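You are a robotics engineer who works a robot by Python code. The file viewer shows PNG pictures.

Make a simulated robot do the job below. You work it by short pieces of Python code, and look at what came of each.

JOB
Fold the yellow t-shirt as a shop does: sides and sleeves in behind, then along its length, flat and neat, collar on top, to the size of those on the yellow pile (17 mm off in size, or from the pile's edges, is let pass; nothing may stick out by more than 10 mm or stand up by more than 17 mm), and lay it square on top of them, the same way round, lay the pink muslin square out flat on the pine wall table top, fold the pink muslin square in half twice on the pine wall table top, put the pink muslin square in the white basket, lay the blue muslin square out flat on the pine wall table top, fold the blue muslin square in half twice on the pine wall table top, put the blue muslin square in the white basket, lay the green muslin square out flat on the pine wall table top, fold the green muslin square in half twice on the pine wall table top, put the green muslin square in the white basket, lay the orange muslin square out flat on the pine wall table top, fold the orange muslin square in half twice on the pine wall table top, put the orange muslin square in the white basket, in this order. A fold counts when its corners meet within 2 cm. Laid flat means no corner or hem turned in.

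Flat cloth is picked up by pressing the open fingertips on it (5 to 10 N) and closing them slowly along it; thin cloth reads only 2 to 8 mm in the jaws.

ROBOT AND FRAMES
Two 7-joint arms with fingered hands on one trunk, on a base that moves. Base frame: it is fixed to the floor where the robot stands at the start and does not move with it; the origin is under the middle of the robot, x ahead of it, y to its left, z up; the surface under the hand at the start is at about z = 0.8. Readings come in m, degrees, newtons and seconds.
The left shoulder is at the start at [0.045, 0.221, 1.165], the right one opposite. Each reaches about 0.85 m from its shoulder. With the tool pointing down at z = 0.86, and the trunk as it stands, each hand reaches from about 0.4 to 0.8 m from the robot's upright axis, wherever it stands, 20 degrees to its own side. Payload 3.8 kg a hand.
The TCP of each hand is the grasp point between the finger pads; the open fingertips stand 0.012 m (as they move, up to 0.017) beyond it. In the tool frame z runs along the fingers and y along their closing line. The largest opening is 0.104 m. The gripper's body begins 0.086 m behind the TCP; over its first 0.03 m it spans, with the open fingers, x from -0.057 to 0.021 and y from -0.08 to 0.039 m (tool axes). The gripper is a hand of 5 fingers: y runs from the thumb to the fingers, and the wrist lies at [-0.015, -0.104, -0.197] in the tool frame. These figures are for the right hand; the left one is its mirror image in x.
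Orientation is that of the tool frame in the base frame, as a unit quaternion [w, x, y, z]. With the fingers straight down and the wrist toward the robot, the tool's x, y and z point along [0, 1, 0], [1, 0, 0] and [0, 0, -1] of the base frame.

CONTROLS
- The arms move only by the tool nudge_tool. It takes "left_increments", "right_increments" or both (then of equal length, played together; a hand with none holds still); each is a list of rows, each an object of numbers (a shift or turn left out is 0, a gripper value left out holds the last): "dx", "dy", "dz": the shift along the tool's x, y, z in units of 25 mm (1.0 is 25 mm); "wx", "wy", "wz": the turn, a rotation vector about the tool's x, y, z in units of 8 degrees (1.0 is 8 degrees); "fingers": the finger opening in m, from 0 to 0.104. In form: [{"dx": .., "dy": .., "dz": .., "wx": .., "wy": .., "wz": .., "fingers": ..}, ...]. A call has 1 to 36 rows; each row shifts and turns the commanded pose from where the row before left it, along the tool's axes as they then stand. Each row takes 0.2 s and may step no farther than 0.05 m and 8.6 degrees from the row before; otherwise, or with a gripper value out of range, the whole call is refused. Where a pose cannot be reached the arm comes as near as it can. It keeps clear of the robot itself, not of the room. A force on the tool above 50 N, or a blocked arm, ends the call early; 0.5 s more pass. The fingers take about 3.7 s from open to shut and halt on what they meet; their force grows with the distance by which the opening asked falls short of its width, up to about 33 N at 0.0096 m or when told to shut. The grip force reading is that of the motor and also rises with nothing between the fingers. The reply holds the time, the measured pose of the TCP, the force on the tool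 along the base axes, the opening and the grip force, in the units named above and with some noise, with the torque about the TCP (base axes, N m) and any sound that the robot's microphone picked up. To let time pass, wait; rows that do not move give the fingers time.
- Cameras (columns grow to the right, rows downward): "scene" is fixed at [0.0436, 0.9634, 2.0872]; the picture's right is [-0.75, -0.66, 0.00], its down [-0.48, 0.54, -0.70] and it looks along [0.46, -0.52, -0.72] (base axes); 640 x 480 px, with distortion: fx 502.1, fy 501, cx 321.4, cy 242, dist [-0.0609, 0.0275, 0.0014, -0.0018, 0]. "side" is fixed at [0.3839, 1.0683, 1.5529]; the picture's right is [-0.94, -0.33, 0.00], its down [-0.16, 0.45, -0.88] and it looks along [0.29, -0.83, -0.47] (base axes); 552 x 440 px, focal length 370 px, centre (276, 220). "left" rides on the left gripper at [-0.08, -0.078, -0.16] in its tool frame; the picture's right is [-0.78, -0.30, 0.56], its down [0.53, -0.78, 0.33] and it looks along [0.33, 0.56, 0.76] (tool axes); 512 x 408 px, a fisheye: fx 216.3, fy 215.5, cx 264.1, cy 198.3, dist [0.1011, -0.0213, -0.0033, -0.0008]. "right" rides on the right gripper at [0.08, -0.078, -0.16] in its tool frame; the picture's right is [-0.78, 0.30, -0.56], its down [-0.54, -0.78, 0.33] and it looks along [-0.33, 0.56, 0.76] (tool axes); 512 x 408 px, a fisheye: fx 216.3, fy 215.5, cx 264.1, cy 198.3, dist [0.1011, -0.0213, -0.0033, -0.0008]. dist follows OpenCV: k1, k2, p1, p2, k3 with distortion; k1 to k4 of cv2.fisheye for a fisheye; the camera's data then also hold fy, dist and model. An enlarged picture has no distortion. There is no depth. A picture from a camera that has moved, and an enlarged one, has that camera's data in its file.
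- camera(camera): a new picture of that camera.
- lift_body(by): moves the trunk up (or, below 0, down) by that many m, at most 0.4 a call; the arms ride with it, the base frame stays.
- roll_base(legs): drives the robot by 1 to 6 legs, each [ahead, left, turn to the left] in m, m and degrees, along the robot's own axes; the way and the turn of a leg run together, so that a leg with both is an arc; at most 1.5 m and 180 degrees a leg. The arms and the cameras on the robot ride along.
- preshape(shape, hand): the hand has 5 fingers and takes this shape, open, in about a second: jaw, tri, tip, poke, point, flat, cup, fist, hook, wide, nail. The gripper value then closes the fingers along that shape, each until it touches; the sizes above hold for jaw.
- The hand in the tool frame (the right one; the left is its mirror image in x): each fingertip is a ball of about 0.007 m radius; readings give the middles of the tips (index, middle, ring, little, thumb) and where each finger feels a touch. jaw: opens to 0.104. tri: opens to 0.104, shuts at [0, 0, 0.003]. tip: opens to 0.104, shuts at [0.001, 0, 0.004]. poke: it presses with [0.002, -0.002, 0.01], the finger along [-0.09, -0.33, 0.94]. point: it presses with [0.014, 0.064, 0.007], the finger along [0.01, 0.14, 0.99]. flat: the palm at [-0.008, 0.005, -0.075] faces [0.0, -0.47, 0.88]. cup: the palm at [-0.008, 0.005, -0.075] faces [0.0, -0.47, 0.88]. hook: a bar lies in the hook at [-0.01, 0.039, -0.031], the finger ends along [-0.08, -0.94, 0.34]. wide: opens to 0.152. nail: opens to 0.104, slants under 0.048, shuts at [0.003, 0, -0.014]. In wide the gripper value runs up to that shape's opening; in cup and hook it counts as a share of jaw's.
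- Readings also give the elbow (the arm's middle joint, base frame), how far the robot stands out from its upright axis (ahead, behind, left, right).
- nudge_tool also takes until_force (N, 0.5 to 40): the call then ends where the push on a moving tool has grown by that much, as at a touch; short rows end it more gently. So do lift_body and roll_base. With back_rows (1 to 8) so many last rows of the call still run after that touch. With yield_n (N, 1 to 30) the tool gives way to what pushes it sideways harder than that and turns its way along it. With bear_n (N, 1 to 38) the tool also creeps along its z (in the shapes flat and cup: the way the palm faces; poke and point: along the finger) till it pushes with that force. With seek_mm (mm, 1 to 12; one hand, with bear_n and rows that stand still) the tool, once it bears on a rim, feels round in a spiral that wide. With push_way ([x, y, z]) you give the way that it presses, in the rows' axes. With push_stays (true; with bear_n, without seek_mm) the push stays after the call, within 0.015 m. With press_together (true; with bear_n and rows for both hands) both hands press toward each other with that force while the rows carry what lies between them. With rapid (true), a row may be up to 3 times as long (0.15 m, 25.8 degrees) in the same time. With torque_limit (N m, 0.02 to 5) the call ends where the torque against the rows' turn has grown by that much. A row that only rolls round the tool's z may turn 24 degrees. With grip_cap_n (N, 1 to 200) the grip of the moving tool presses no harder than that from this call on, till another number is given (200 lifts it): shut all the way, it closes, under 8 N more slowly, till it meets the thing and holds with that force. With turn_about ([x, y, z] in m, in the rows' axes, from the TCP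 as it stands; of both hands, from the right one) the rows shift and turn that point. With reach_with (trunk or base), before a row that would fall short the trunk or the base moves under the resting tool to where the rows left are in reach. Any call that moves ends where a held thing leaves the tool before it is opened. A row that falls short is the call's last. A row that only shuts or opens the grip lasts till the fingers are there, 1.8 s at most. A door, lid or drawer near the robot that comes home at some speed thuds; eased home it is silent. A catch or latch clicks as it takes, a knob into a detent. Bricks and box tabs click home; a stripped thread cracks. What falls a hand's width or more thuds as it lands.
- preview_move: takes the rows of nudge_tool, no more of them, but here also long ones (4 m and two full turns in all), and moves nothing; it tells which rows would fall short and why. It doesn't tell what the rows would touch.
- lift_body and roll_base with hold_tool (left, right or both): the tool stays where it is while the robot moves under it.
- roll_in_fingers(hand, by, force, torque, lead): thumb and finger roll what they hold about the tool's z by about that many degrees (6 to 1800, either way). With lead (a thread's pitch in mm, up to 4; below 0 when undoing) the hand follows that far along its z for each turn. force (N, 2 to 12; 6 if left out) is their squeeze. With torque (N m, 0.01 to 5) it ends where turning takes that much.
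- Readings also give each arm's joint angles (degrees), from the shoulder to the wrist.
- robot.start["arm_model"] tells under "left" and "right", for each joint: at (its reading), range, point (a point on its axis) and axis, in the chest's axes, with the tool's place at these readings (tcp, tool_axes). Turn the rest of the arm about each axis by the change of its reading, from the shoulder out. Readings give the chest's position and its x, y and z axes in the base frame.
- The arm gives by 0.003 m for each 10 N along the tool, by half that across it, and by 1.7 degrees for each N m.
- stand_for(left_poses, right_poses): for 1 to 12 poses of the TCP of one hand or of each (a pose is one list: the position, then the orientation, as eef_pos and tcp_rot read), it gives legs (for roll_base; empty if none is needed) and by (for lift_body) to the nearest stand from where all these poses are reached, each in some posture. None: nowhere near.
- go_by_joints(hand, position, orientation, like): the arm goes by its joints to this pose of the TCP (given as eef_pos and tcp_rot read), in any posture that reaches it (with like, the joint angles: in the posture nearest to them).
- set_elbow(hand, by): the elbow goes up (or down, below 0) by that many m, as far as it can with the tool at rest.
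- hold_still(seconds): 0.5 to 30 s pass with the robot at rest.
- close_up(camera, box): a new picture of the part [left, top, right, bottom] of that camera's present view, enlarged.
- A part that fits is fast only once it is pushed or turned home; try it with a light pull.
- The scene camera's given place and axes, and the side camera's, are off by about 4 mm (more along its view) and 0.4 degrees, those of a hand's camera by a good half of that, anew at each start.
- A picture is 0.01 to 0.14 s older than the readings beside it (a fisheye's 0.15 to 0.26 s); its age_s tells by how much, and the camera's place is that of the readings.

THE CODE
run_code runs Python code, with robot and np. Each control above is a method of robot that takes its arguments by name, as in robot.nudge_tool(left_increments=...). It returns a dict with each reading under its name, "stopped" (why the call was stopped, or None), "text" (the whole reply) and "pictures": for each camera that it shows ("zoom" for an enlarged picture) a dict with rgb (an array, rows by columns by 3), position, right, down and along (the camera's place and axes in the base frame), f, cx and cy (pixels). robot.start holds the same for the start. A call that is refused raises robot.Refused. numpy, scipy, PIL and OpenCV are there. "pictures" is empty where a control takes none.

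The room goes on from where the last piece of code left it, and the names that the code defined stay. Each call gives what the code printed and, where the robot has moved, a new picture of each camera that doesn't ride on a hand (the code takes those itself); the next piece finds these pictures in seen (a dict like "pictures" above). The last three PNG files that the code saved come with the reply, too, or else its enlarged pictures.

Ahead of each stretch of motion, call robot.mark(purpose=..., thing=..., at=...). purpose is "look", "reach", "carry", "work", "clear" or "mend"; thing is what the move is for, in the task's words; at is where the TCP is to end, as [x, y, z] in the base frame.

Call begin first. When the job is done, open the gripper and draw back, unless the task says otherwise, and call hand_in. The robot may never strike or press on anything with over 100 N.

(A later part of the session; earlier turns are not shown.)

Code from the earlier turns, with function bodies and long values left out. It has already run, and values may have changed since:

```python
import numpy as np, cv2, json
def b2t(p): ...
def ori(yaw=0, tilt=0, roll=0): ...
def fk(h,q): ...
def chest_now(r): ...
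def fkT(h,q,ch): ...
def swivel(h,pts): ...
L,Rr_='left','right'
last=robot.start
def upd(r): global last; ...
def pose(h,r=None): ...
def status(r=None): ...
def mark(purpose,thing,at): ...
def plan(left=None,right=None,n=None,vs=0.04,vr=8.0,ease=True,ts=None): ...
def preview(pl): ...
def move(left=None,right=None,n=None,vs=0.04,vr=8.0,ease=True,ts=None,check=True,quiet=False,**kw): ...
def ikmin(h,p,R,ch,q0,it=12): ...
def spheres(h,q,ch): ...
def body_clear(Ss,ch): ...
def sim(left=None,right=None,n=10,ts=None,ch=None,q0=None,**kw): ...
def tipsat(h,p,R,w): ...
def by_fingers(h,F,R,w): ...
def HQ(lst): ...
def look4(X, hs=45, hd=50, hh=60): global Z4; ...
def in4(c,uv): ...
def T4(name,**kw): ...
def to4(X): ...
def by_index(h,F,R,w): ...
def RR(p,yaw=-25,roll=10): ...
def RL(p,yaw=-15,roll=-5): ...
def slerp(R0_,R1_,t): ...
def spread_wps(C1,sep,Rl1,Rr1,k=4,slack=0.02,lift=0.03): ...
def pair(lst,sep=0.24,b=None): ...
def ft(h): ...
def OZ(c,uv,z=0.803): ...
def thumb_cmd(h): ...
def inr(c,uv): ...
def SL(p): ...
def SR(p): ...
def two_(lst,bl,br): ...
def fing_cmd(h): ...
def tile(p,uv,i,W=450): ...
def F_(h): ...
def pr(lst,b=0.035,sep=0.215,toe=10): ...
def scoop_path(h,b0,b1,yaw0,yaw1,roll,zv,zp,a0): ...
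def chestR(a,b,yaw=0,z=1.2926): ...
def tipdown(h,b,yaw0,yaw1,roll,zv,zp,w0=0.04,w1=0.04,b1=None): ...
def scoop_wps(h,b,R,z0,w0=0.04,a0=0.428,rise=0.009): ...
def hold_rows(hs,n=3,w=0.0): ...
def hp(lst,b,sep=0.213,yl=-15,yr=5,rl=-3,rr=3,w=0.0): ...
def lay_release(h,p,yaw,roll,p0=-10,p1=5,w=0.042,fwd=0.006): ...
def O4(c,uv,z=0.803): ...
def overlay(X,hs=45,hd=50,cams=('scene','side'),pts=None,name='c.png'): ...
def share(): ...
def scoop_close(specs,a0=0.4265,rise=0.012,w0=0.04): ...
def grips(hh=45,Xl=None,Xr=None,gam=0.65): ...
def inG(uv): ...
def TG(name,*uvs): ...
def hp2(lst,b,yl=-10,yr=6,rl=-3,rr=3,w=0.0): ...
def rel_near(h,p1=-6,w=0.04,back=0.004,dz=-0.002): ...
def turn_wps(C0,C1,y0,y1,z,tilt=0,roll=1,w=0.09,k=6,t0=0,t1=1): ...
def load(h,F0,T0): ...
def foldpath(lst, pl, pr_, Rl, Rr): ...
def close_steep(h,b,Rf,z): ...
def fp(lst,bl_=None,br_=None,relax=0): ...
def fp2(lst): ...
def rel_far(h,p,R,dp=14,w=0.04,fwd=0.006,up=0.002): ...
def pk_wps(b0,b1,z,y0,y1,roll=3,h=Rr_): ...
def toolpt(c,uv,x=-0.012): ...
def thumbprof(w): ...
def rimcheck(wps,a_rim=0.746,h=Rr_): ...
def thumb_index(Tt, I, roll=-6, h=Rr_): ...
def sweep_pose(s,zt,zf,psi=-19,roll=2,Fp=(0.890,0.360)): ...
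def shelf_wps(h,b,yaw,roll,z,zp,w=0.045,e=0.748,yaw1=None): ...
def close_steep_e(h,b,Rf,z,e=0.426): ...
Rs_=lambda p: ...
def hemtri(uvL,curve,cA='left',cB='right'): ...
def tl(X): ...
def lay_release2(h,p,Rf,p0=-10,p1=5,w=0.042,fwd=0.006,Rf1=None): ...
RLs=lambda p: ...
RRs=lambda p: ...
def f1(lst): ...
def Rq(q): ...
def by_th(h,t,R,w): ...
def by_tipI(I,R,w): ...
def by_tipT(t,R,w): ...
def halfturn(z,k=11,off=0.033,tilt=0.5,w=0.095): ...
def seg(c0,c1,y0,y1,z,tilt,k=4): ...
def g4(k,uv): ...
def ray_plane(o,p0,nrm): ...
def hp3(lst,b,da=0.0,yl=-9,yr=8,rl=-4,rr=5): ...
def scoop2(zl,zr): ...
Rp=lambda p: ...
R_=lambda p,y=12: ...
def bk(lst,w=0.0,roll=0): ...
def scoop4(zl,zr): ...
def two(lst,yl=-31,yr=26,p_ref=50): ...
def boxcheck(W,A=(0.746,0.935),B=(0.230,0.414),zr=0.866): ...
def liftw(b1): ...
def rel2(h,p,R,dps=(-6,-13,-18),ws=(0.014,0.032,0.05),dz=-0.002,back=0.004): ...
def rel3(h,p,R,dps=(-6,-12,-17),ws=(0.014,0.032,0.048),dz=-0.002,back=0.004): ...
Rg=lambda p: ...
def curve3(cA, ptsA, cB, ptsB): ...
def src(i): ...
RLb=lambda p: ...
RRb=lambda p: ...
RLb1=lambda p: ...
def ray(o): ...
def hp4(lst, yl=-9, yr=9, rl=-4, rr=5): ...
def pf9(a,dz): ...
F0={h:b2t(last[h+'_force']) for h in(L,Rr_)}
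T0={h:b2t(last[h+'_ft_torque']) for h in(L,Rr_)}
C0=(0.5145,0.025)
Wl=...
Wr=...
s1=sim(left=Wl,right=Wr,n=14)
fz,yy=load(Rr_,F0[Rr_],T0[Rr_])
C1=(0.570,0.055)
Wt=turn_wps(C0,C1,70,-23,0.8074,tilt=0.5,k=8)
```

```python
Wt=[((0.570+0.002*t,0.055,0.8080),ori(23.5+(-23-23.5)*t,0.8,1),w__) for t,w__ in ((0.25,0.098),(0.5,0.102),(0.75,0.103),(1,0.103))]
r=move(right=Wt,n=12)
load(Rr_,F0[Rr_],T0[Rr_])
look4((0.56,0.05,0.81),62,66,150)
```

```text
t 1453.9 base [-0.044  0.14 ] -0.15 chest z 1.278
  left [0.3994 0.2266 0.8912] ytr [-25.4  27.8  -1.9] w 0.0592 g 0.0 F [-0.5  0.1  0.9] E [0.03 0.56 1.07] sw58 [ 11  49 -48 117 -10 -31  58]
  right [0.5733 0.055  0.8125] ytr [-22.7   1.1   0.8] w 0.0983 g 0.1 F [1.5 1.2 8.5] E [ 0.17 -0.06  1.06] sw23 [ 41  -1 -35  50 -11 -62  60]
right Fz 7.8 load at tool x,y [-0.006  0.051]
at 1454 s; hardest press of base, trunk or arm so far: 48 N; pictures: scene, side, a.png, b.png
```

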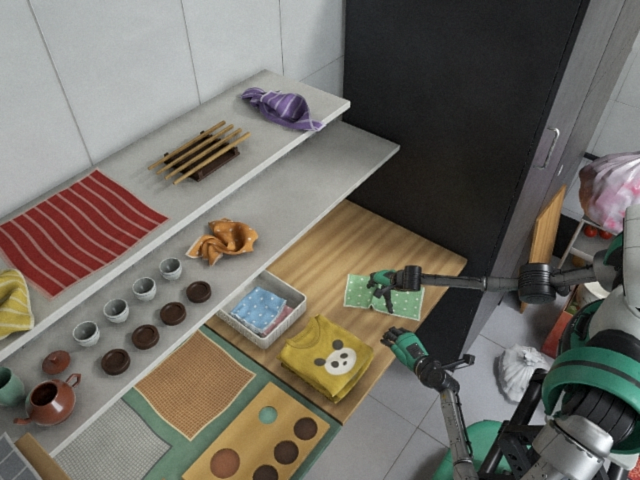

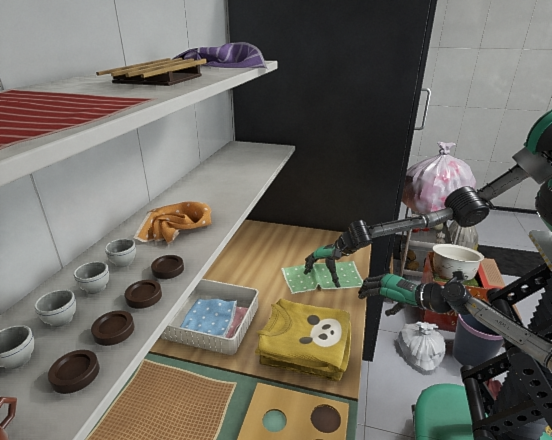

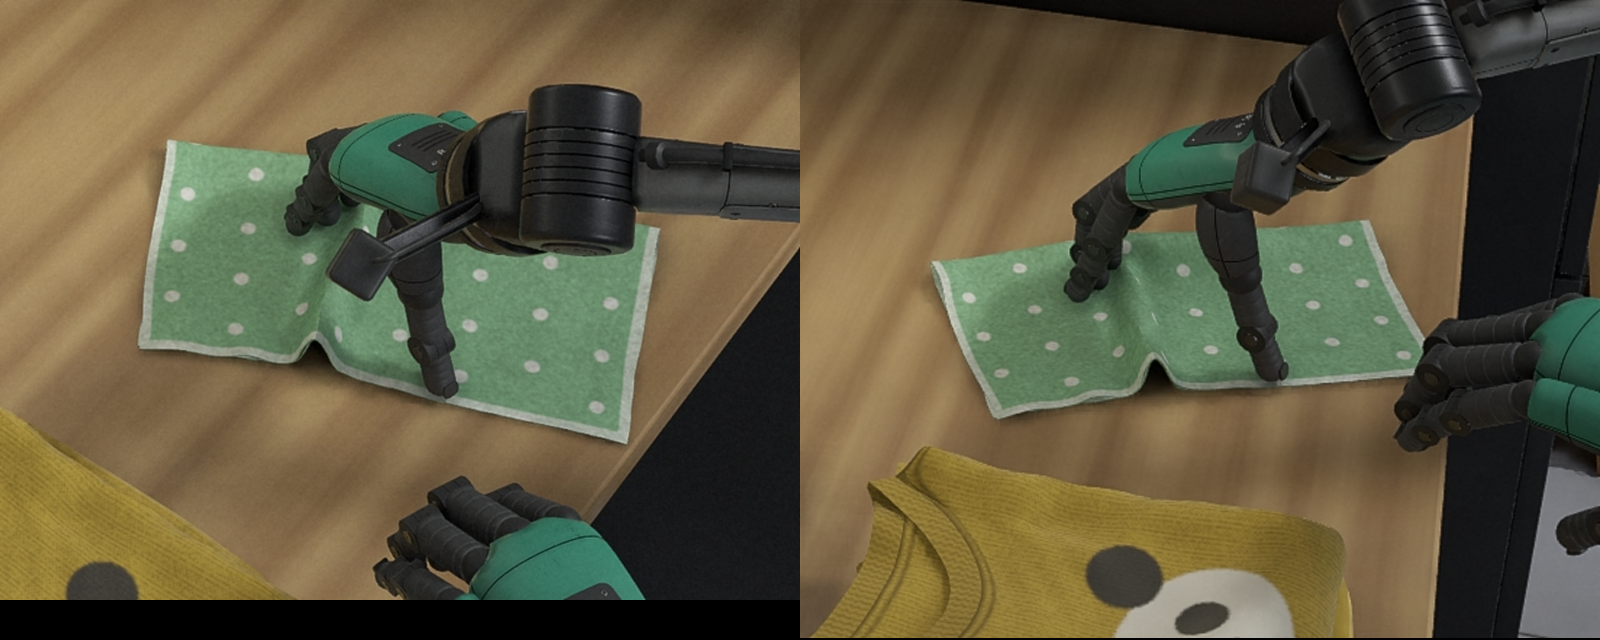

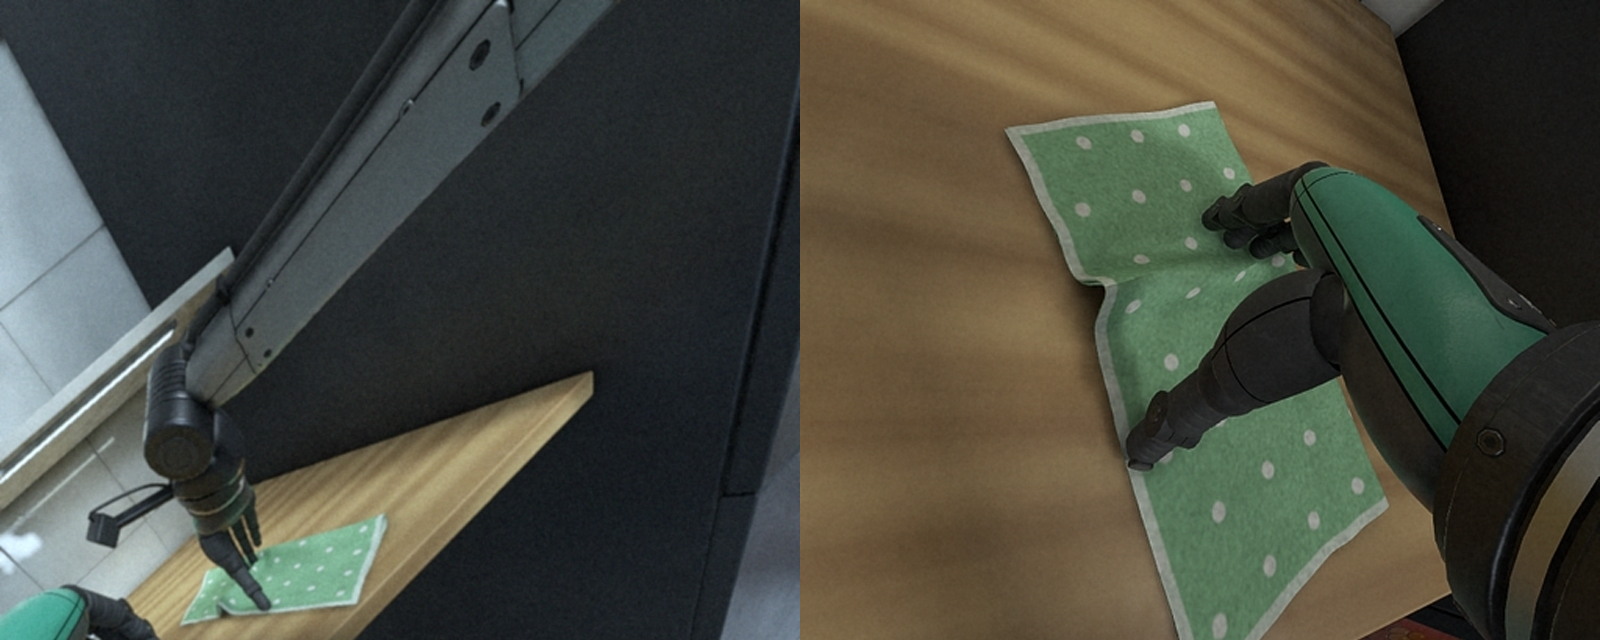

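```python
FR_=T4('far fold',scene=(168,141),side=(932,262)); FL_=T4('far open',scene=(138,347),side=(998,419))
NR_=T4('near fold',scene=(661,228),side=(1367,221)); NL_=O4('scene',(627,443),0.803); M_=O4('scene',(380,385),0.803); M2=O4('scene',(270,362),0.803)
print('near end angle',np.degrees(np.arctan2(*(NL_-NR_)[[1,0]]))-90,'near open side',np.degrees(np.arctan2(*(M_-NL_)[[1,0]])),'fold side',np.degrees(np.arctan2(*(FR_-NR_)[[1,0]])),'far open side',np.degrees(np.arctan2(*(FL_-M2)[[1,0]])))
print(tipsat(Rr_,*pose(Rr_),last['right_width']).round(4)); print(last['right_fingertips'])
```

```text
far fold [0.7132 0.0347 0.8103] [array([0.2, 0.2]), array([ 0.1, -0. ])]
far open [0.6497 0.1491 0.8038] [array([0.7, 1.1]), array([-0.6, -0.6])]
near fold [ 0.4808 -0.073   0.8078] [array([0.1, 0.1]), array([0.1, 0. ])]
scene (627, 443) [0.4293 0.0508 0.803 ]
scene (380, 385) [0.5429 0.0946 0.803 ]
scene (270, 362) [0.5936 0.1159 0.803 ]
near end angle 22.567582156025807 near open side 21.07658196539716 fold side 24.86963186759925 far open side 30.60002641394115
[[ 0.628  0.039  0.81 ]
 [ 0.621  0.023  0.809]
 [ 0.615  0.007  0.813]
 [ 0.608 -0.006  0.828]
 [ 0.521  0.077  0.809]]
[[0.0063, 0.0578, 0.0026], [-0.0107, 0.0567, 0.0037], [-0.0268, 0.059, 0.001], [-0.0433, 0.0562, -0.0186], [-0.0003, -0.0596, 0.0012]]
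at 1454 s; hardest press of base, trunk or arm so far: 48 N; pictures: none, as the robot has not moved
```

```python
r=move(right=[((0.572,0.055,0.8076),ori(-23,2.0,1),0.100)],n=2,quiet=True)
fz,yy=load(Rr_,F0[Rr_],T0[Rr_])
if abs(yy)<0.03 and fz>4:
    Wt=[((0.572+0.005*t,0.055+0.007*t,0.8076),ori(-23-24*t,2.0,1),0.100) for t in (0.33,0.67,1)]
    r=move(right=Wt,n=8)
    load(Rr_,F0[Rr_],T0[Rr_])
    look4((0.56,0.05,0.81),62,66,150)
```

```text
right Fz 6.6 load at tool x,y [-0.005  0.037]
at 1455 s; hardest press of base, trunk or arm so far: 48 N; pictures: scene, side
```

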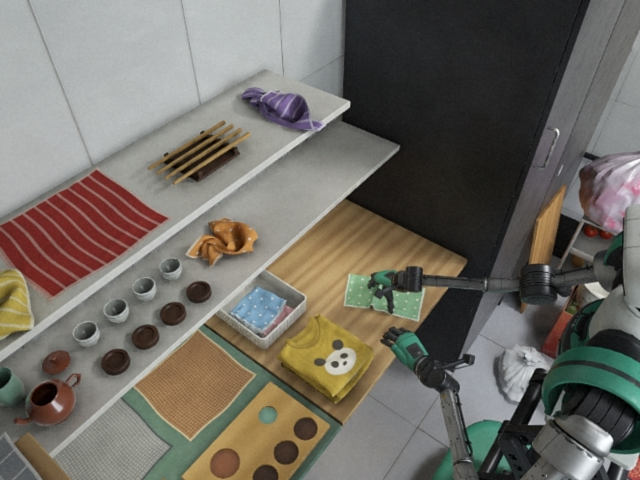

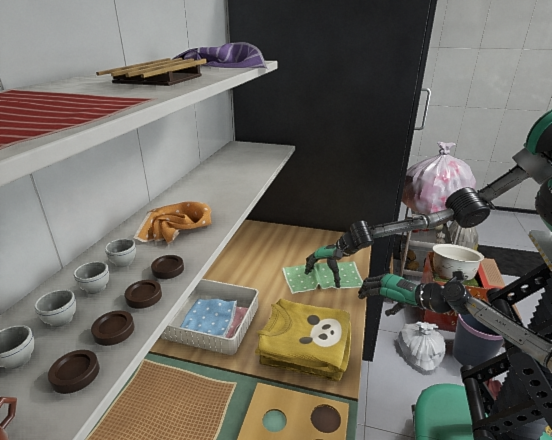

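```python
r=move(right=[((0.572,0.055,0.8076),ori(-23,2.8,1),0.100)],n=2,quiet=True)
fz,yy=load(Rr_,F0[Rr_],T0[Rr_]); print([l for l in last['text'].split('\n') if 'touch' in l])
if abs(yy)<0.03 and fz>4:
    Wt=[((0.572+0.005*t,0.055+0.007*t,0.8076),ori(-23-24*t,2.8,1),0.100) for t in (0.33,0.67,1)]
    r=move(right=Wt,n=8)
    load(Rr_,F0[Rr_],T0[Rr_])
    look4((0.56,0.05,0.81),62,66,150)
```

```text
right Fz 9.8 load at tool x,y [ 0.003 -0.049]
[]
at 1459 s; hardest press of base, trunk or arm so far: 48 N; pictures: scene, side
```

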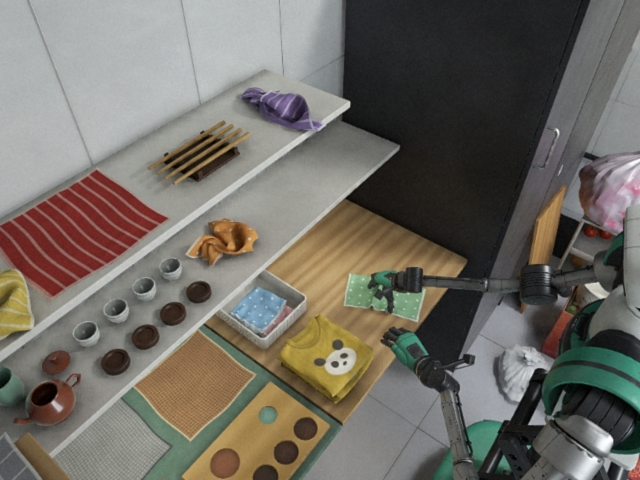

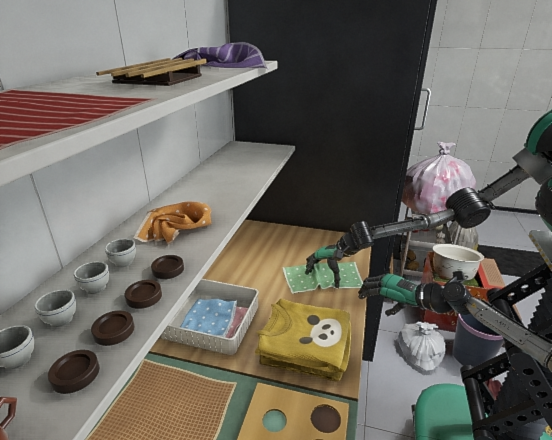

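```python
Wt=[((0.572+0.005*t,0.055+0.007*t,0.8073),ori(-23-24*t,2.35,1),0.100) for t in (0.03,0.33,0.67,1)]
r=move(right=Wt,n=9,ts=[0.15,0.43,0.72,1])
load(Rr_,F0[Rr_],T0[Rr_])
look4((0.56,0.05,0.81),62,66,150)
```

```text
t 1463.7 base [-0.044  0.14 ] -0.15 chest z 1.279
  left [0.3996 0.2269 0.8915] ytr [-25.4  27.8  -1.9] w 0.0592 g 0.2 F [-0.6  0.3  0.9] E [0.02 0.56 1.07] sw58 [ 11  49 -48 117 -11 -31  58]
  right [0.5769 0.0615 0.8109] ytr [-46.9   1.7   0.8] w 0.0896 g 0.0 F [-0.9 -0.6  8.1] E [0.22 0.02 1.15] sw-137 [ 61 -16 -54  10  -1 -61  92]
right Fz 7.4 load at tool x,y [ 0.003 -0.052]
at 1470 s; hardest press of base, trunk or arm so far: 48 N; pictures: scene, side, a.png, b.png
```

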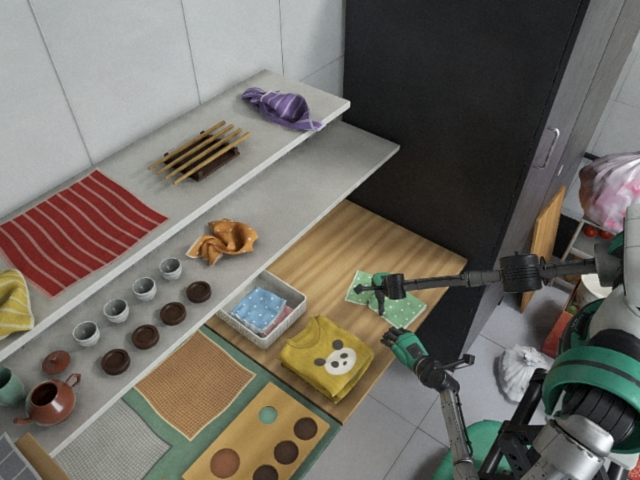

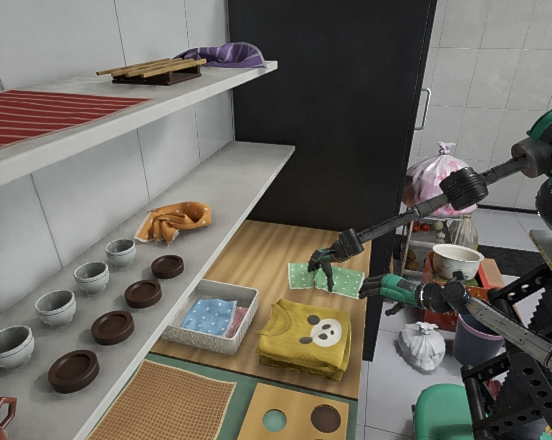

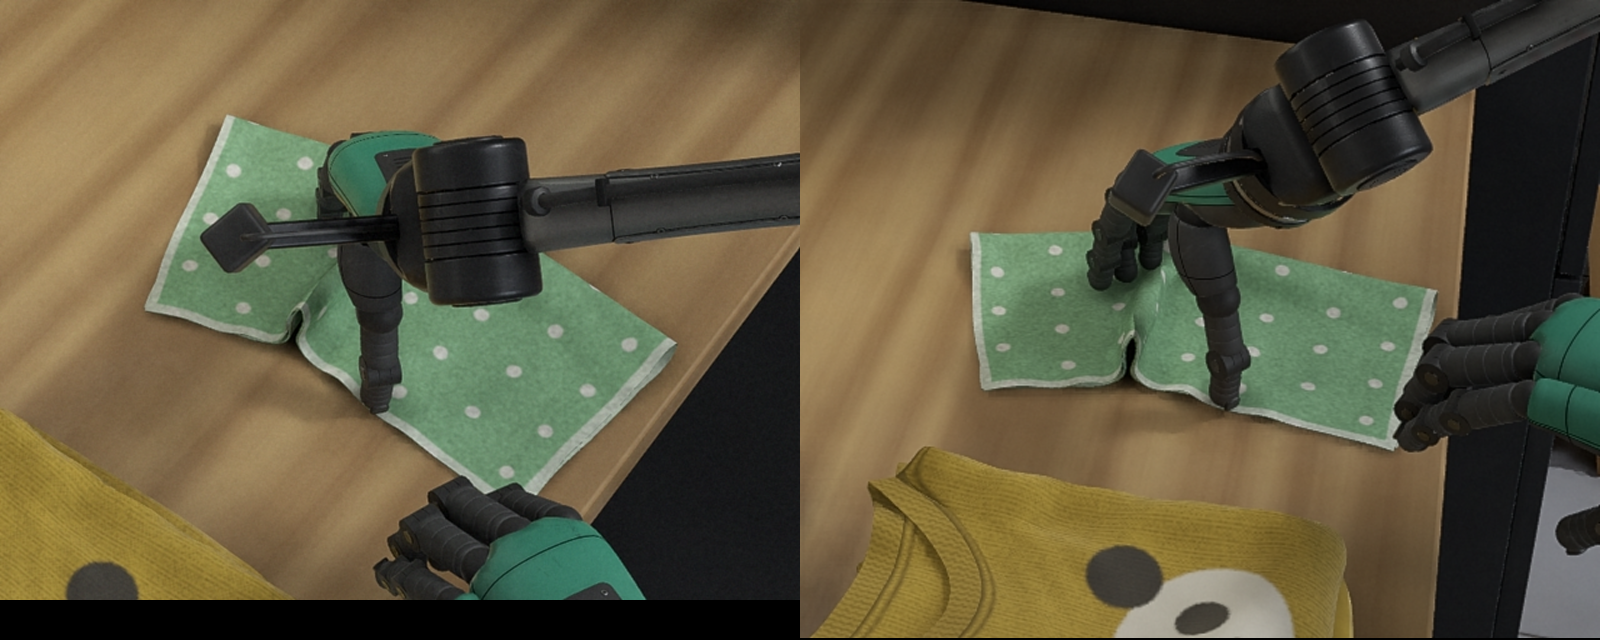

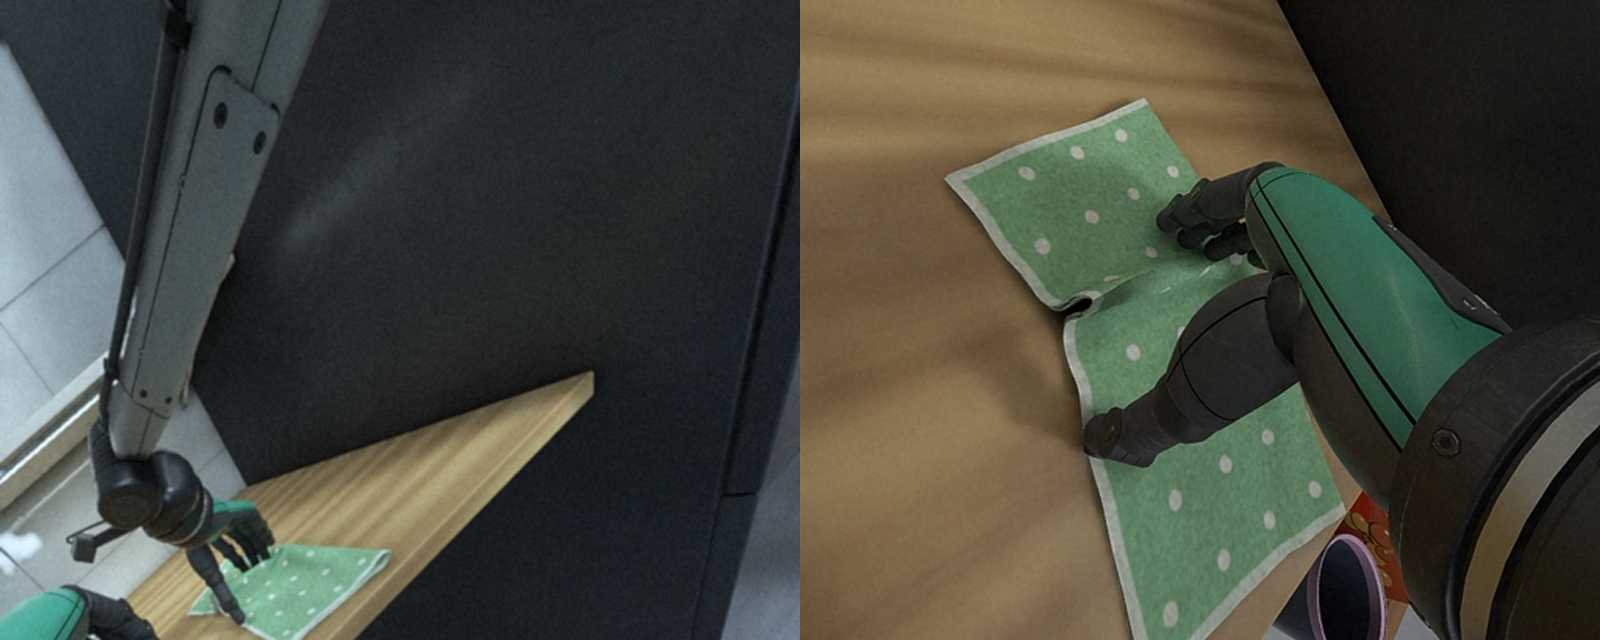

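```python
FR_=T4('far fold',scene=(228,115),side=(971,234)); FL_=T4('far open',scene=(145,310),side=(982,390))
NR_=T4('near fold',scene=(677,343),side=(1438,290)); NL_=O4('side',(1394,450),0.803); M_=O4('side',(1200,398),0.803); O4('scene',(420,440),0.803); O4('scene',(600,425),0.803)
print('near end angle',np.degrees(np.arctan2(*(NL_-NR_)[[1,0]]))-90,'near open side',np.degrees(np.arctan2(*(M_-NL_)[[1,0]])))
```

```text
far fold [ 0.6993 -0.0008  0.808 ] [array([0.4, 0.5]), array([-0.2, -0.2])]
far open [0.6627 0.1257 0.8007] [array([-0.2, -0.3]), array([0.5, 0.3])]
near fold [ 0.4376 -0.0109  0.8113] [array([0.1, 0.1]), array([0.1, 0. ])]
side (1394, 450) [0.4514 0.1204 0.803 ]
side (1200, 398) [0.5516 0.1051 0.803 ]
scene (420, 440) [0.5098 0.1104 0.803 ]
scene (600, 425) [0.445  0.0495 0.803 ]
near end angle -5.999450497269976 near open side -8.663289690075787
at 1470 s; hardest press of base, trunk or arm so far: 48 N; pictures: none, as the robot has not moved
```

```python
YL,YR=-27,15
bL,bR=0.089,0.011; aL,aR=0.476,0.470
Wr=[((0.568,0.058,0.846),ori(-40,3,1),0.092),by_fingers(Rr_,(0.54,0.03,0.885),ori(-8,22,2),0.08),by_fingers(Rr_,(aR,bR,0.874),RRs(42),0.073),by_fingers(Rr_,(aR,bR,0.822),RRs(42),0.073)]
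Wl=[((0.40,0.224,0.891),ori(-25,28,-2),0.06),((0.405,0.19,0.882),ori(-26,33,-2),0.07),by_fingers(L,(aL-0.002,bL+0.012,0.868),RLs(38),0.083),by_fingers(L,(aL,bL,0.816),RLs(38),0.083)]
print(tipsat(L,*Wl[-1]),tipsat(Rr_,*Wr[-1]))
s1=sim(left=Wl,right=Wr,n=20,ts=[0.2,0.5,0.76,1]); print({k:v for k,v in s1[2].items() if v[0]<0.07})
def scoop5(zl,zr):
    return ([by_fingers(L,(aL,bL,zl),RLs(38),0.083),by_fingers(L,(0.452,bL+0.001,zl),RLs(49),0.054),by_fingers(L,(0.433,bL+0.002,zl),RLs(58),0.03)],
            [by_fingers(Rr_,(aR,bR,zr),RRs(42),0.073),by_fingers(Rr_,(0.449,bR+0.001,zr),RRs(51),0.05),by_fingers(Rr_,(0.433,bR+0.001,zr),RRs(58),0.03)])
Wl2,Wr2=scoop5(0.8035,0.8060)
s2=sim(left=Wl2,right=Wr2,n=10,q0=s1[3]); print({k:v for k,v in s2[2].items() if v[0]<0.07})
print(preview(plan(left=Wl,right=Wr,n=20,ts=[0.2,0.5,0.76,1]))[:600])
```

```text
[[0.473 0.084 0.816]
 [0.481 0.099 0.816]
 [0.487 0.115 0.819]
 [0.485 0.133 0.829]
 [0.405 0.123 0.757]] [[ 0.468  0.017  0.822]
 [ 0.473  0.     0.821]
 [ 0.475 -0.017  0.824]
 [ 0.469 -0.034  0.834]
 [ 0.405 -0.003  0.765]]
err {'left': 0.0002, 'right': 0.2485} arm-arm (-0.056, 'palm', 'wrist', 18) {('left', 'body'): (0.021, 'fore', 19), ('right', 'table'): (-0.009, 'knuck', 19), ('right', 'pile'): (0.011, 'cam', 19)}
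   left [  1.   5. -31.  79. -55.  -3.  62.] sw6 E [-0.01  0.37  0.99]
   right [ 49. -19. -32.   3. -89. -29. 115.] sw-165 E [0.19 0.03 1.11]
{('left', 'table'): (0.018, 'knuck', 19), ('left', 'pile'): (0.054, 'knuck', 8), ('left', 'body'): (0.021, 'fore', 19), ('right', 'table'): (-0.009, 'knuck', 19), ('right', 'pile'): (0.011, 'cam', 19), ('right', 'body'): (0.046, 'elbow', 10)}
err {'left': 0, 'right': 0.2714} arm-arm (-0.043, 'palm', 'wrist', 6) {('left', 'table'): (0.005, 'knuck', 1), ('left', 'body'): (-0.076, 'elbow', 7), ('right', 'table'): (-0.038, 'palm', 5), ('right', 'pile'): (0.024, 'cam', 0)}
   left [ -5. -20.   3.  63. -52.  42.  26.] sw-39 E [-0.03  0.26  1.  ]
   right [  43.  -17.  -34.    3. -102.  -39.  115.] sw-165 E [0.17 0.02 1.09]
{('left', 'table'): (0.005, 'knuck', 1), ('left', 'body'): (-0.076, 'elbow', 7), ('right', 'table'): (-0.038, 'palm', 5), ('right', 'pile'): (0.024, 'cam', 0), ('right', 'body'): (0.043, 'elbow', 9)}
every row is in reach
at 1472 s; hardest press of base, trunk or arm so far: 48 N; pictures: scene, side
```

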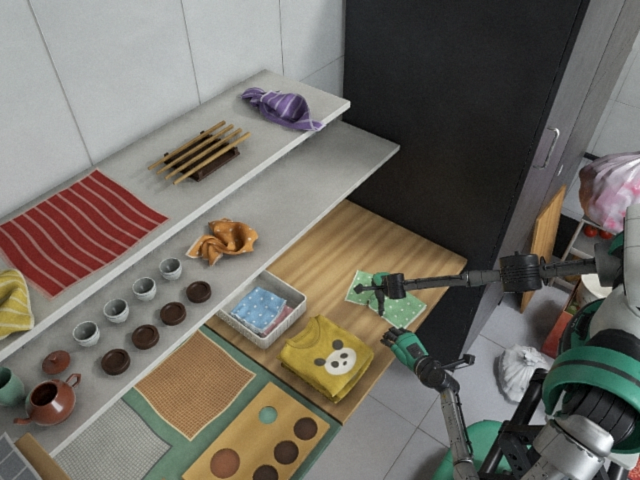

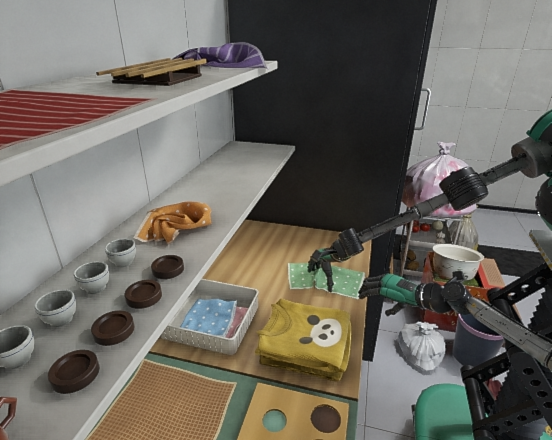

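```python
mark('reach','green muslin square',Wr[-1][0])
r=move(right=Wr[:2],n=9)
```

```text
t 1476.0 base [-0.044  0.14 ] -0.15 chest z 1.278
  left [0.3998 0.2261 0.8908] ytr [-25.4  27.7  -1.8] w 0.0592 g 0.1 F [-0.5  0.1  1. ] E [0.02 0.56 1.07] sw58 [ 11  49 -48 117 -11 -31  58]
  right [0.4948 0.0374 0.8723] ytr [-8.6 22.2  1.6] w 0.0808 g 0.0 F [ 0.2 -0.3  0.4] E [ 0.13 -0.22  1.07] sw60 [ 38  33 -69  97 -14 -66  85]
at 1476 s; hardest press of base, trunk or arm so far: 48 N; pictures: scene, side
```

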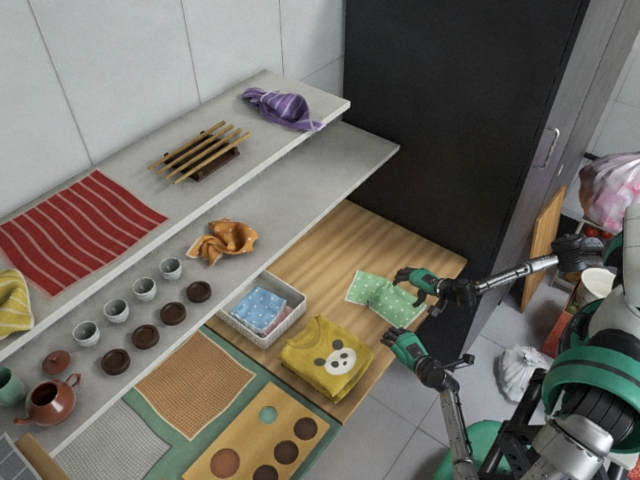

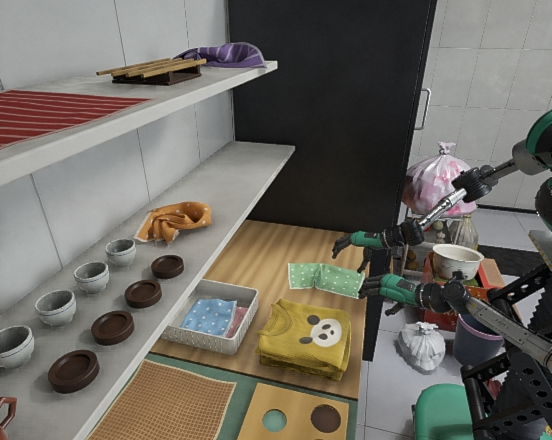

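```python
Wl_=Wl[1:]; Wr_=[by_fingers(Rr_,(0.505,0.02,0.882),ori(4,33,2.5),0.076)]+Wr[2:]
s1=sim(left=Wl_,right=Wr_,n=14); print({k:v for k,v in s1[2].items() if v[0]<0.07})
s2=sim(left=Wl2,right=Wr2,n=10,q0=s1[3]); print({k:v for k,v in s2[2].items() if v[0]<0.07})
Wl3=close_steep(L,bL+0.002,RLs,0.804); Wr3=close_steep(Rr_,bR+0.001,RRs,0.8065)
s3=sim(left=Wl3,right=Wr3,n=6,q0=s2[3]); print({k:v for k,v in s3[2].items() if v[0]<0.07})
```

```text
err {'left': 0.0001, 'right': 0.0002} arm-arm (0.026, 'cam', 'cam', 13) {('left', 'body'): (0.022, 'fore', 13)}
   left [  1.   5. -31.  80. -55.  -3.  62.] sw7 E [-0.    0.37  0.98]
   right [ 24.  45. -74.  89. -74. -41. 131.] sw76 E [ 0.06 -0.27  1.07]
{('left', 'table'): (0.018, 'knuck', 13), ('left', 'pile'): (0.054, 'knuck', 1), ('left', 'body'): (0.022, 'fore', 13), ('right', 'table'): (0.023, 'knuck', 13)}
err {'left': 0, 'right': 0.0001} arm-arm (0.018, 'cam', 'cam', 9) {('left', 'table'): (0.005, 'knuck', 1), ('left', 'body'): (-0.076, 'elbow', 7)}
   left [ -5. -20.   2.  64. -52.  41.  26.] sw-39 E [-0.03  0.26  1.  ]
   right [ 21.  37. -79.  75. -97. -59. 150.] sw77 E [ 0.06 -0.24  1.04]
{('left', 'table'): (0.005, 'knuck', 1), ('left', 'body'): (-0.076, 'elbow', 7), ('right', 'table'): (0.007, 'knuck', 1)}
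err {'left': 0, 'right': 0} arm-arm (0.013, 'cam', 'cam', 5) {('left', 'body'): (-0.076, 'elbow', 0)}
   left [-11. -15.  -9.  80. -61.  22.  43.] sw-29 E [-0.06  0.28  1.  ]
   right [ 21.  45. -75.  91. -84. -49. 137.] sw75 E [ 0.05 -0.27  1.06]
{('left', 'table'): (0.018, 'knuck', 0), ('left', 'body'): (-0.076, 'elbow', 0), ('right', 'table'): (0.025, 'knuck', 0)}
at 1476 s; hardest press of base, trunk or arm so far: 48 N; pictures: none, as the robot has not moved
```

```python
r=move(left=Wl_[:2]+[by_fingers(L,(aL,bL+0.003,0.84),RLs(38),0.083)],right=Wr_[:2]+[by_fingers(Rr_,(aR,bR,0.845),RRs(42),0.073)],n=11,ts=[0.36,0.75,1])
s1=sim(left=[Wl[-1]]+Wl2+Wl3,right=[Wr[-1]]+Wr2+Wr3,n=27); print({k:v for k,v in s1[2].items() if v[0]<0.07})
print(body_clear(spheres(L,last['left_joint angles'],chest_now(last)),chest_now(last)))
```

```text
t 1478.7 base [-0.044  0.14 ] -0.15 chest z 1.278
  left [0.4396 0.1095 0.8136] ytr [-26.6  38.3  -2.2] w 0.0829 g 0.1 F [-0.8  0.2  1.4] E [0.01 0.4  0.99] sw16 [  4  12 -38  86 -50 -10  64]
  right [0.4357 0.0026 0.8187] ytr [15.2 42.2  3. ] w 0.0703 g 0.0 F [ 0.1 -0.5  0.6] E [ 0.06 -0.28  1.08] sw76 [ 23  47 -72  94 -71 -40 127]
err {'left': 0, 'right': 0.0002} arm-arm (0.013, 'cam', 'cam', 26) {('left', 'table'): (0.005, 'knuck', 5), ('left', 'body'): (-0.076, 'elbow', 15)}
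   left [-11. -15.  -9.  80. -61.  22.  43.] sw-29 E [-0.06  0.28  1.  ]
   right [ 20.  45. -74.  91. -84. -49. 137.] sw75 E [ 0.05 -0.27  1.06]
{('left', 'table'): (0.005, 'knuck', 5), ('left', 'body'): (-0.076, 'elbow', 15), ('right', 'table'): (0.007, 'knuck', 6)}
(0.041, 'fore')
at 1479 s; hardest press of base, trunk or arm so far: 48 N; pictures: scene, side
```

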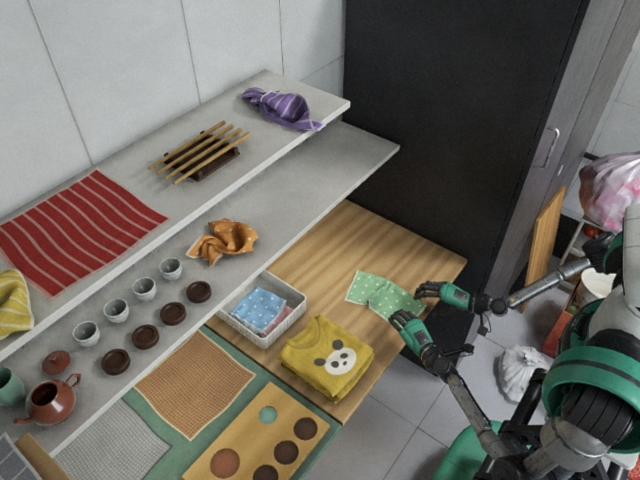

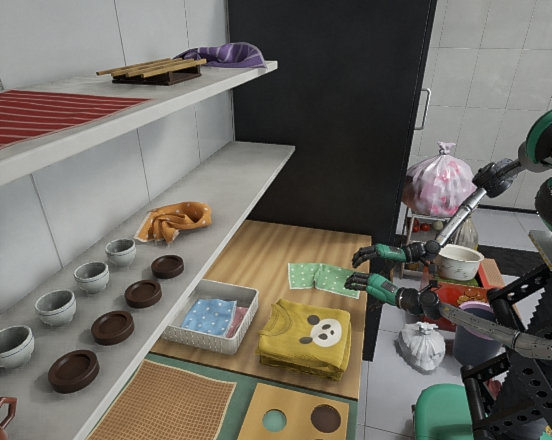

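```python
def elbow_q(h,q0,dz,ch=None):
    ch=ch or chest_now(last); q=np.array(q0,float); p,R,pts=fkT(h,q,ch); z1=pts[3][2]+dz
    for it in range(400):
        pp,RR_,pt,ax=fk(h,q); J=np.vstack([np.cross(ax,pp-pt).T,0.3*ax.T]); nv=np.linalg.svd(J)[2][-1]
        z0=fkT(h,q,ch)[2][3][2]
        if abs(z0-z1)<0.001 or (z0-z1)*dz>0: break
        s_=np.sign((fkT(h,q+0.5*nv,ch)[2][3][2]-z0)*dz); q,_e=ikmin(h,p,R,ch,q+s_*1.0*nv)
    return q
for dz in (0.02,0.04,0.06):
    ql=elbow_q(L,last['left_joint angles'],dz); print(dz,ql.round(0),'sw%.0f'%swivel(L,fkT(L,ql,chest_now(last))[2]))
    s1=sim(left=[Wl[-1]]+Wl2+Wl3,right=[Wr[-1]]+Wr2+Wr3,n=27,q0={L:ql}); print({k:v for k,v in s1[2].items() if k[1]=='body'})
```

```text
0.02 [ 15.  22. -55.  86. -61. -21.  92.] sw37
err {'left': 0, 'right': 0.0002} arm-arm (0.013, 'cam', 'cam', 26) {('left', 'table'): (0.005, 'knuck', 5)}
   left [  13.   20.  -60.   80. -102.  -30.  130.] sw35 E [0.04 0.44 1.  ]
   right [ 20.  45. -74.  91. -84. -49. 137.] sw75 E [ 0.05 -0.27  1.06]
{('left', 'body'): (0.042, 'fore', 19), ('right', 'body'): (0.089, 'wrist', 20)}
0.04 [ 24.  26. -68.  86. -60. -29. 102.] sw50
err {'left': 0.0002, 'right': 0.0002} arm-arm (0.013, 'cam', 'cam', 26) {('left', 'table'): (0.005, 'knuck', 5)}
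   left [ 21.  24. -71.  80. -91. -37. 129.] sw47 E [0.07 0.45 1.02]
   right [ 20.  45. -74.  91. -84. -49. 137.] sw75 E [ 0.05 -0.27  1.06]
{('left', 'body'): (0.051, 'fore', 20), ('right', 'body'): (0.089, 'wrist', 20)}
0.06 [ 33.  29. -80.  86. -57. -35. 110.] sw61
err {'left': 0.0002, 'right': 0.0002} arm-arm (0.013, 'cam', 'cam', 26) {('left', 'table'): (0.005, 'knuck', 5)}
   left [ 28.  25. -83.  80. -83. -44. 129.] sw58 E [0.1  0.46 1.03]
   right [ 20.  45. -74.  91. -84. -49. 137.] sw75 E [ 0.05 -0.27  1.06]
{('left', 'body'): (0.06, 'fore', 19), ('right', 'body'): (0.089, 'wrist', 20)}
at 1479 s; hardest press of base, trunk or arm so far: 48 N; pictures: none, as the robot has not moved
```

```python
r=upd(robot.set_elbow(hand='left',by=0.045)); status()
for h in (L,Rr_): F0[h]=b2t(last[h+'_force']); T0[h]=b2t(last[h+'_ft_torque'])
mark('reach','green muslin square',Wl2[0][0])
r=move(left=[Wl[-1]]+Wl2[:1],right=[Wr[-1]]+Wr2[:1],n=6)
fl=load(L,F0[L],T0[L])[0]; fr=load(Rr_,F0[Rr_],T0[Rr_])[0]
grips(55,Xl=(0.46,0.095,0.8),Xr=(0.45,0.005,0.8))
```

```text
t 1480.1 base [-0.044  0.14 ] -0.15 chest z 1.278
  left [0.4403 0.1097 0.8137] ytr [-26.9  38.2  -2.3] w 0.0829 g 0.1 F [-0.9  0.1  1.1] E [0.09 0.47 1.03] sw53 [ 26  27 -72  86 -59 -30 105]
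  right [0.4359 0.0027 0.8184] ytr [15.2 42.2  3. ] w 0.0703 g 0.2 F [ 0.4 -0.4  0.4] E [ 0.06 -0.28  1.08] sw76 [ 23  47 -72  94 -71 -40 127]
t 1481.8 base [-0.044  0.14 ] -0.15 chest z 1.278
  left [0.4386 0.1067 0.7783] ytr [-26.9  37.9  -2.1] w 0.0836 g 0.1 F [-0.9  0.6  3.3] E [0.09 0.45 1.02] sw51 [ 25  23 -71  77 -70 -28 114]
  right [0.4352 0.0035 0.7804] ytr [15.2 42.2  3. ] w 0.0749 g 0.0 F [ 0.3 -0.4  0.6] E [ 0.06 -0.26  1.06] sw76 [ 23  42 -74  85 -78 -40 135]
left Fz 2.2 load at tool x,y [0.005 0.01 ]
right Fz 0.2 load at tool x,y [0.005 0.033]
at 1482 s; hardest press of base, trunk or arm so far: 48 N; pictures: scene, side, c.png
```

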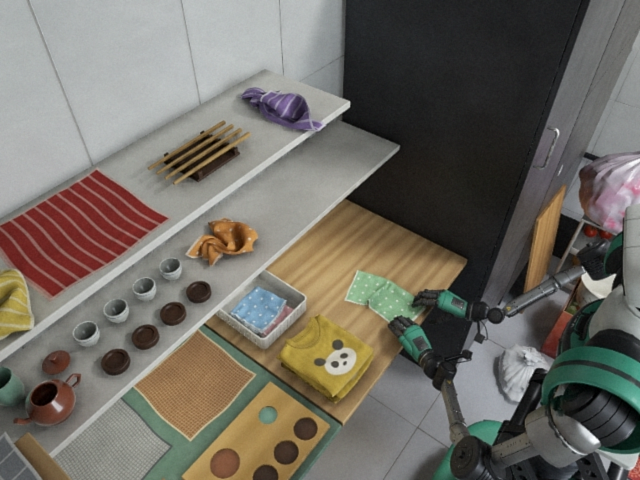

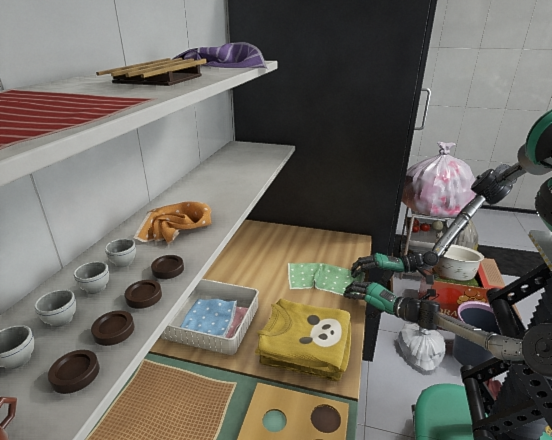

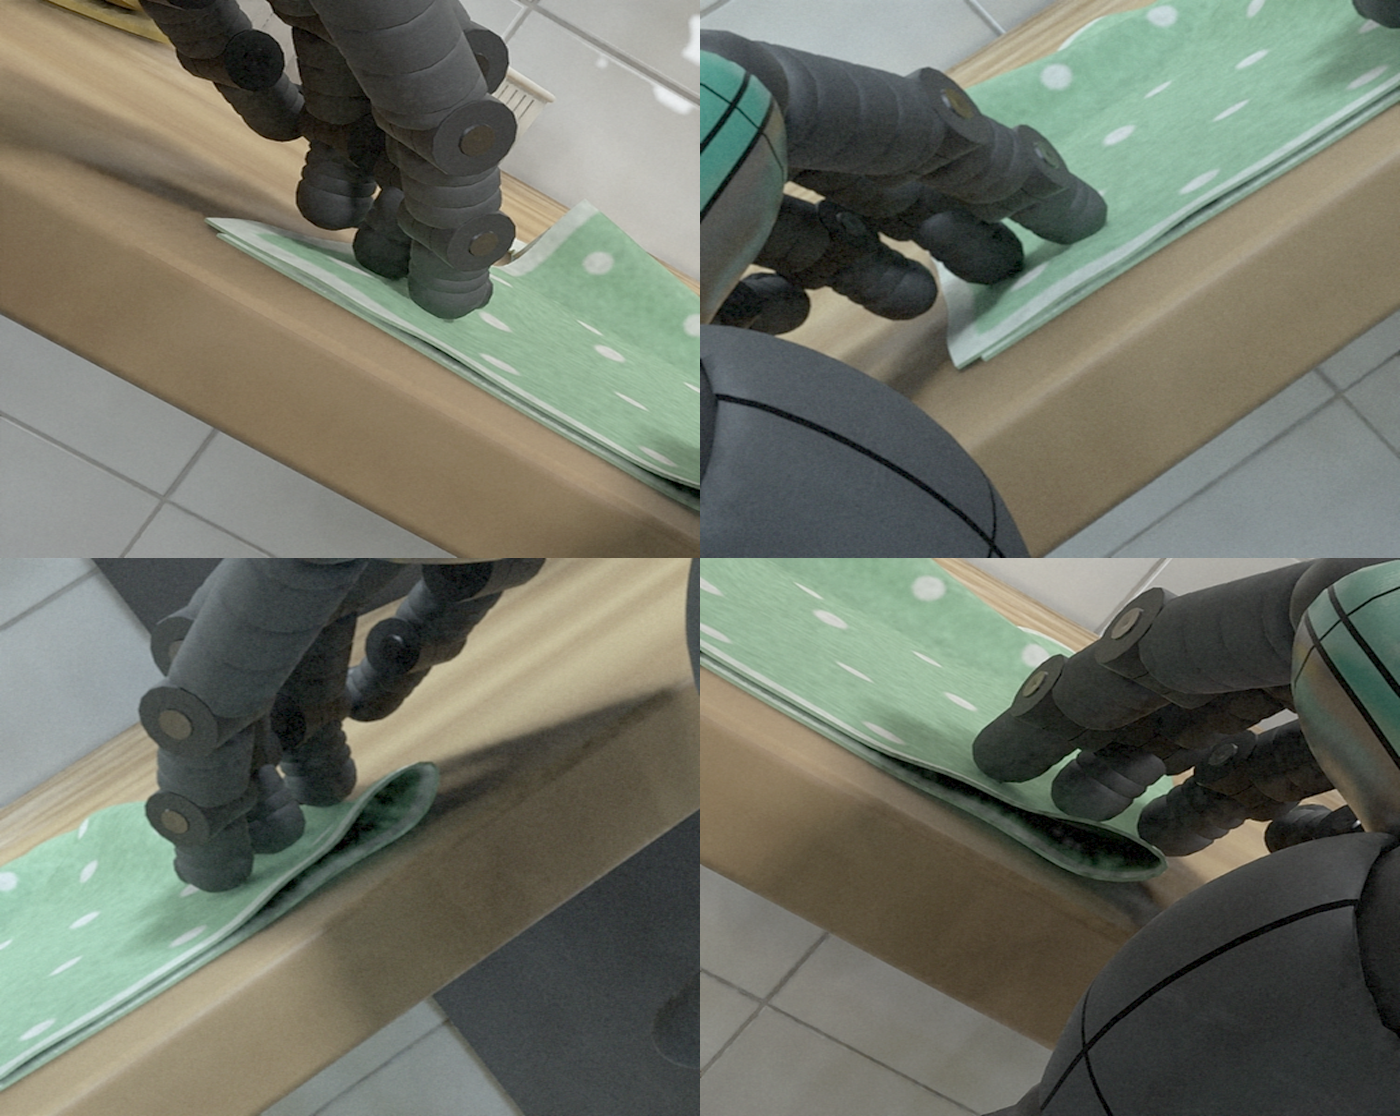

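```python
Wl2,Wr2=scoop5(0.8032,0.8045)
r=move(left=Wl2[:1],right=Wr2[:1],n=2,quiet=True)
fl=load(L,F0[L],T0[L])[0]; fr=load(Rr_,F0[Rr_],T0[Rr_])[0]
if 1.2<fl<9 and 1.2<fr<9:
    mark('work','green muslin square',Wl2[-1][0])
    r=move(left=Wl2[1:],right=Wr2[1:],n=10)
    for h in (L,Rr_): load(h,F0[h],T0[h])
grips(50,Xl=(0.425,0.095,0.8),Xr=(0.425,0.01,0.8))
look4((0.54,0.05,0.81),62,66,130)
```

```text
left Fz 3.1 load at tool x,y [0.009 0.025]
right Fz 2.4 load at tool x,y [-0.008  0.028]
t 1485.2 base [-0.044  0.14 ] -0.15 chest z 1.278
  left [0.4192 0.0967 0.7888] ytr [-27.2  57.9  -1.9] w 0.0315 g 5.0 F [-0.2 -0.7  4.6] E [0.09 0.42 1.01] sw55 [  25   18  -80   64 -103  -51  147]
  right [0.4189 0.0086 0.7872] ytr [15.3 57.8  2.9] w 0.0318 g 0.0 F [ 0.9 -0.9  4.3] E [ 0.06 -0.24  1.04] sw76 [ 20  37 -78  75 -98 -58 151]
left Fz 3.5 load at tool x,y [ 0.007 -0.006]
right Fz 3.9 load at tool x,y [-0.016  0.005]
at 1486 s; hardest press of base, trunk or arm so far: 48 N; pictures: scene, side, c.png, a.png, b.png
```

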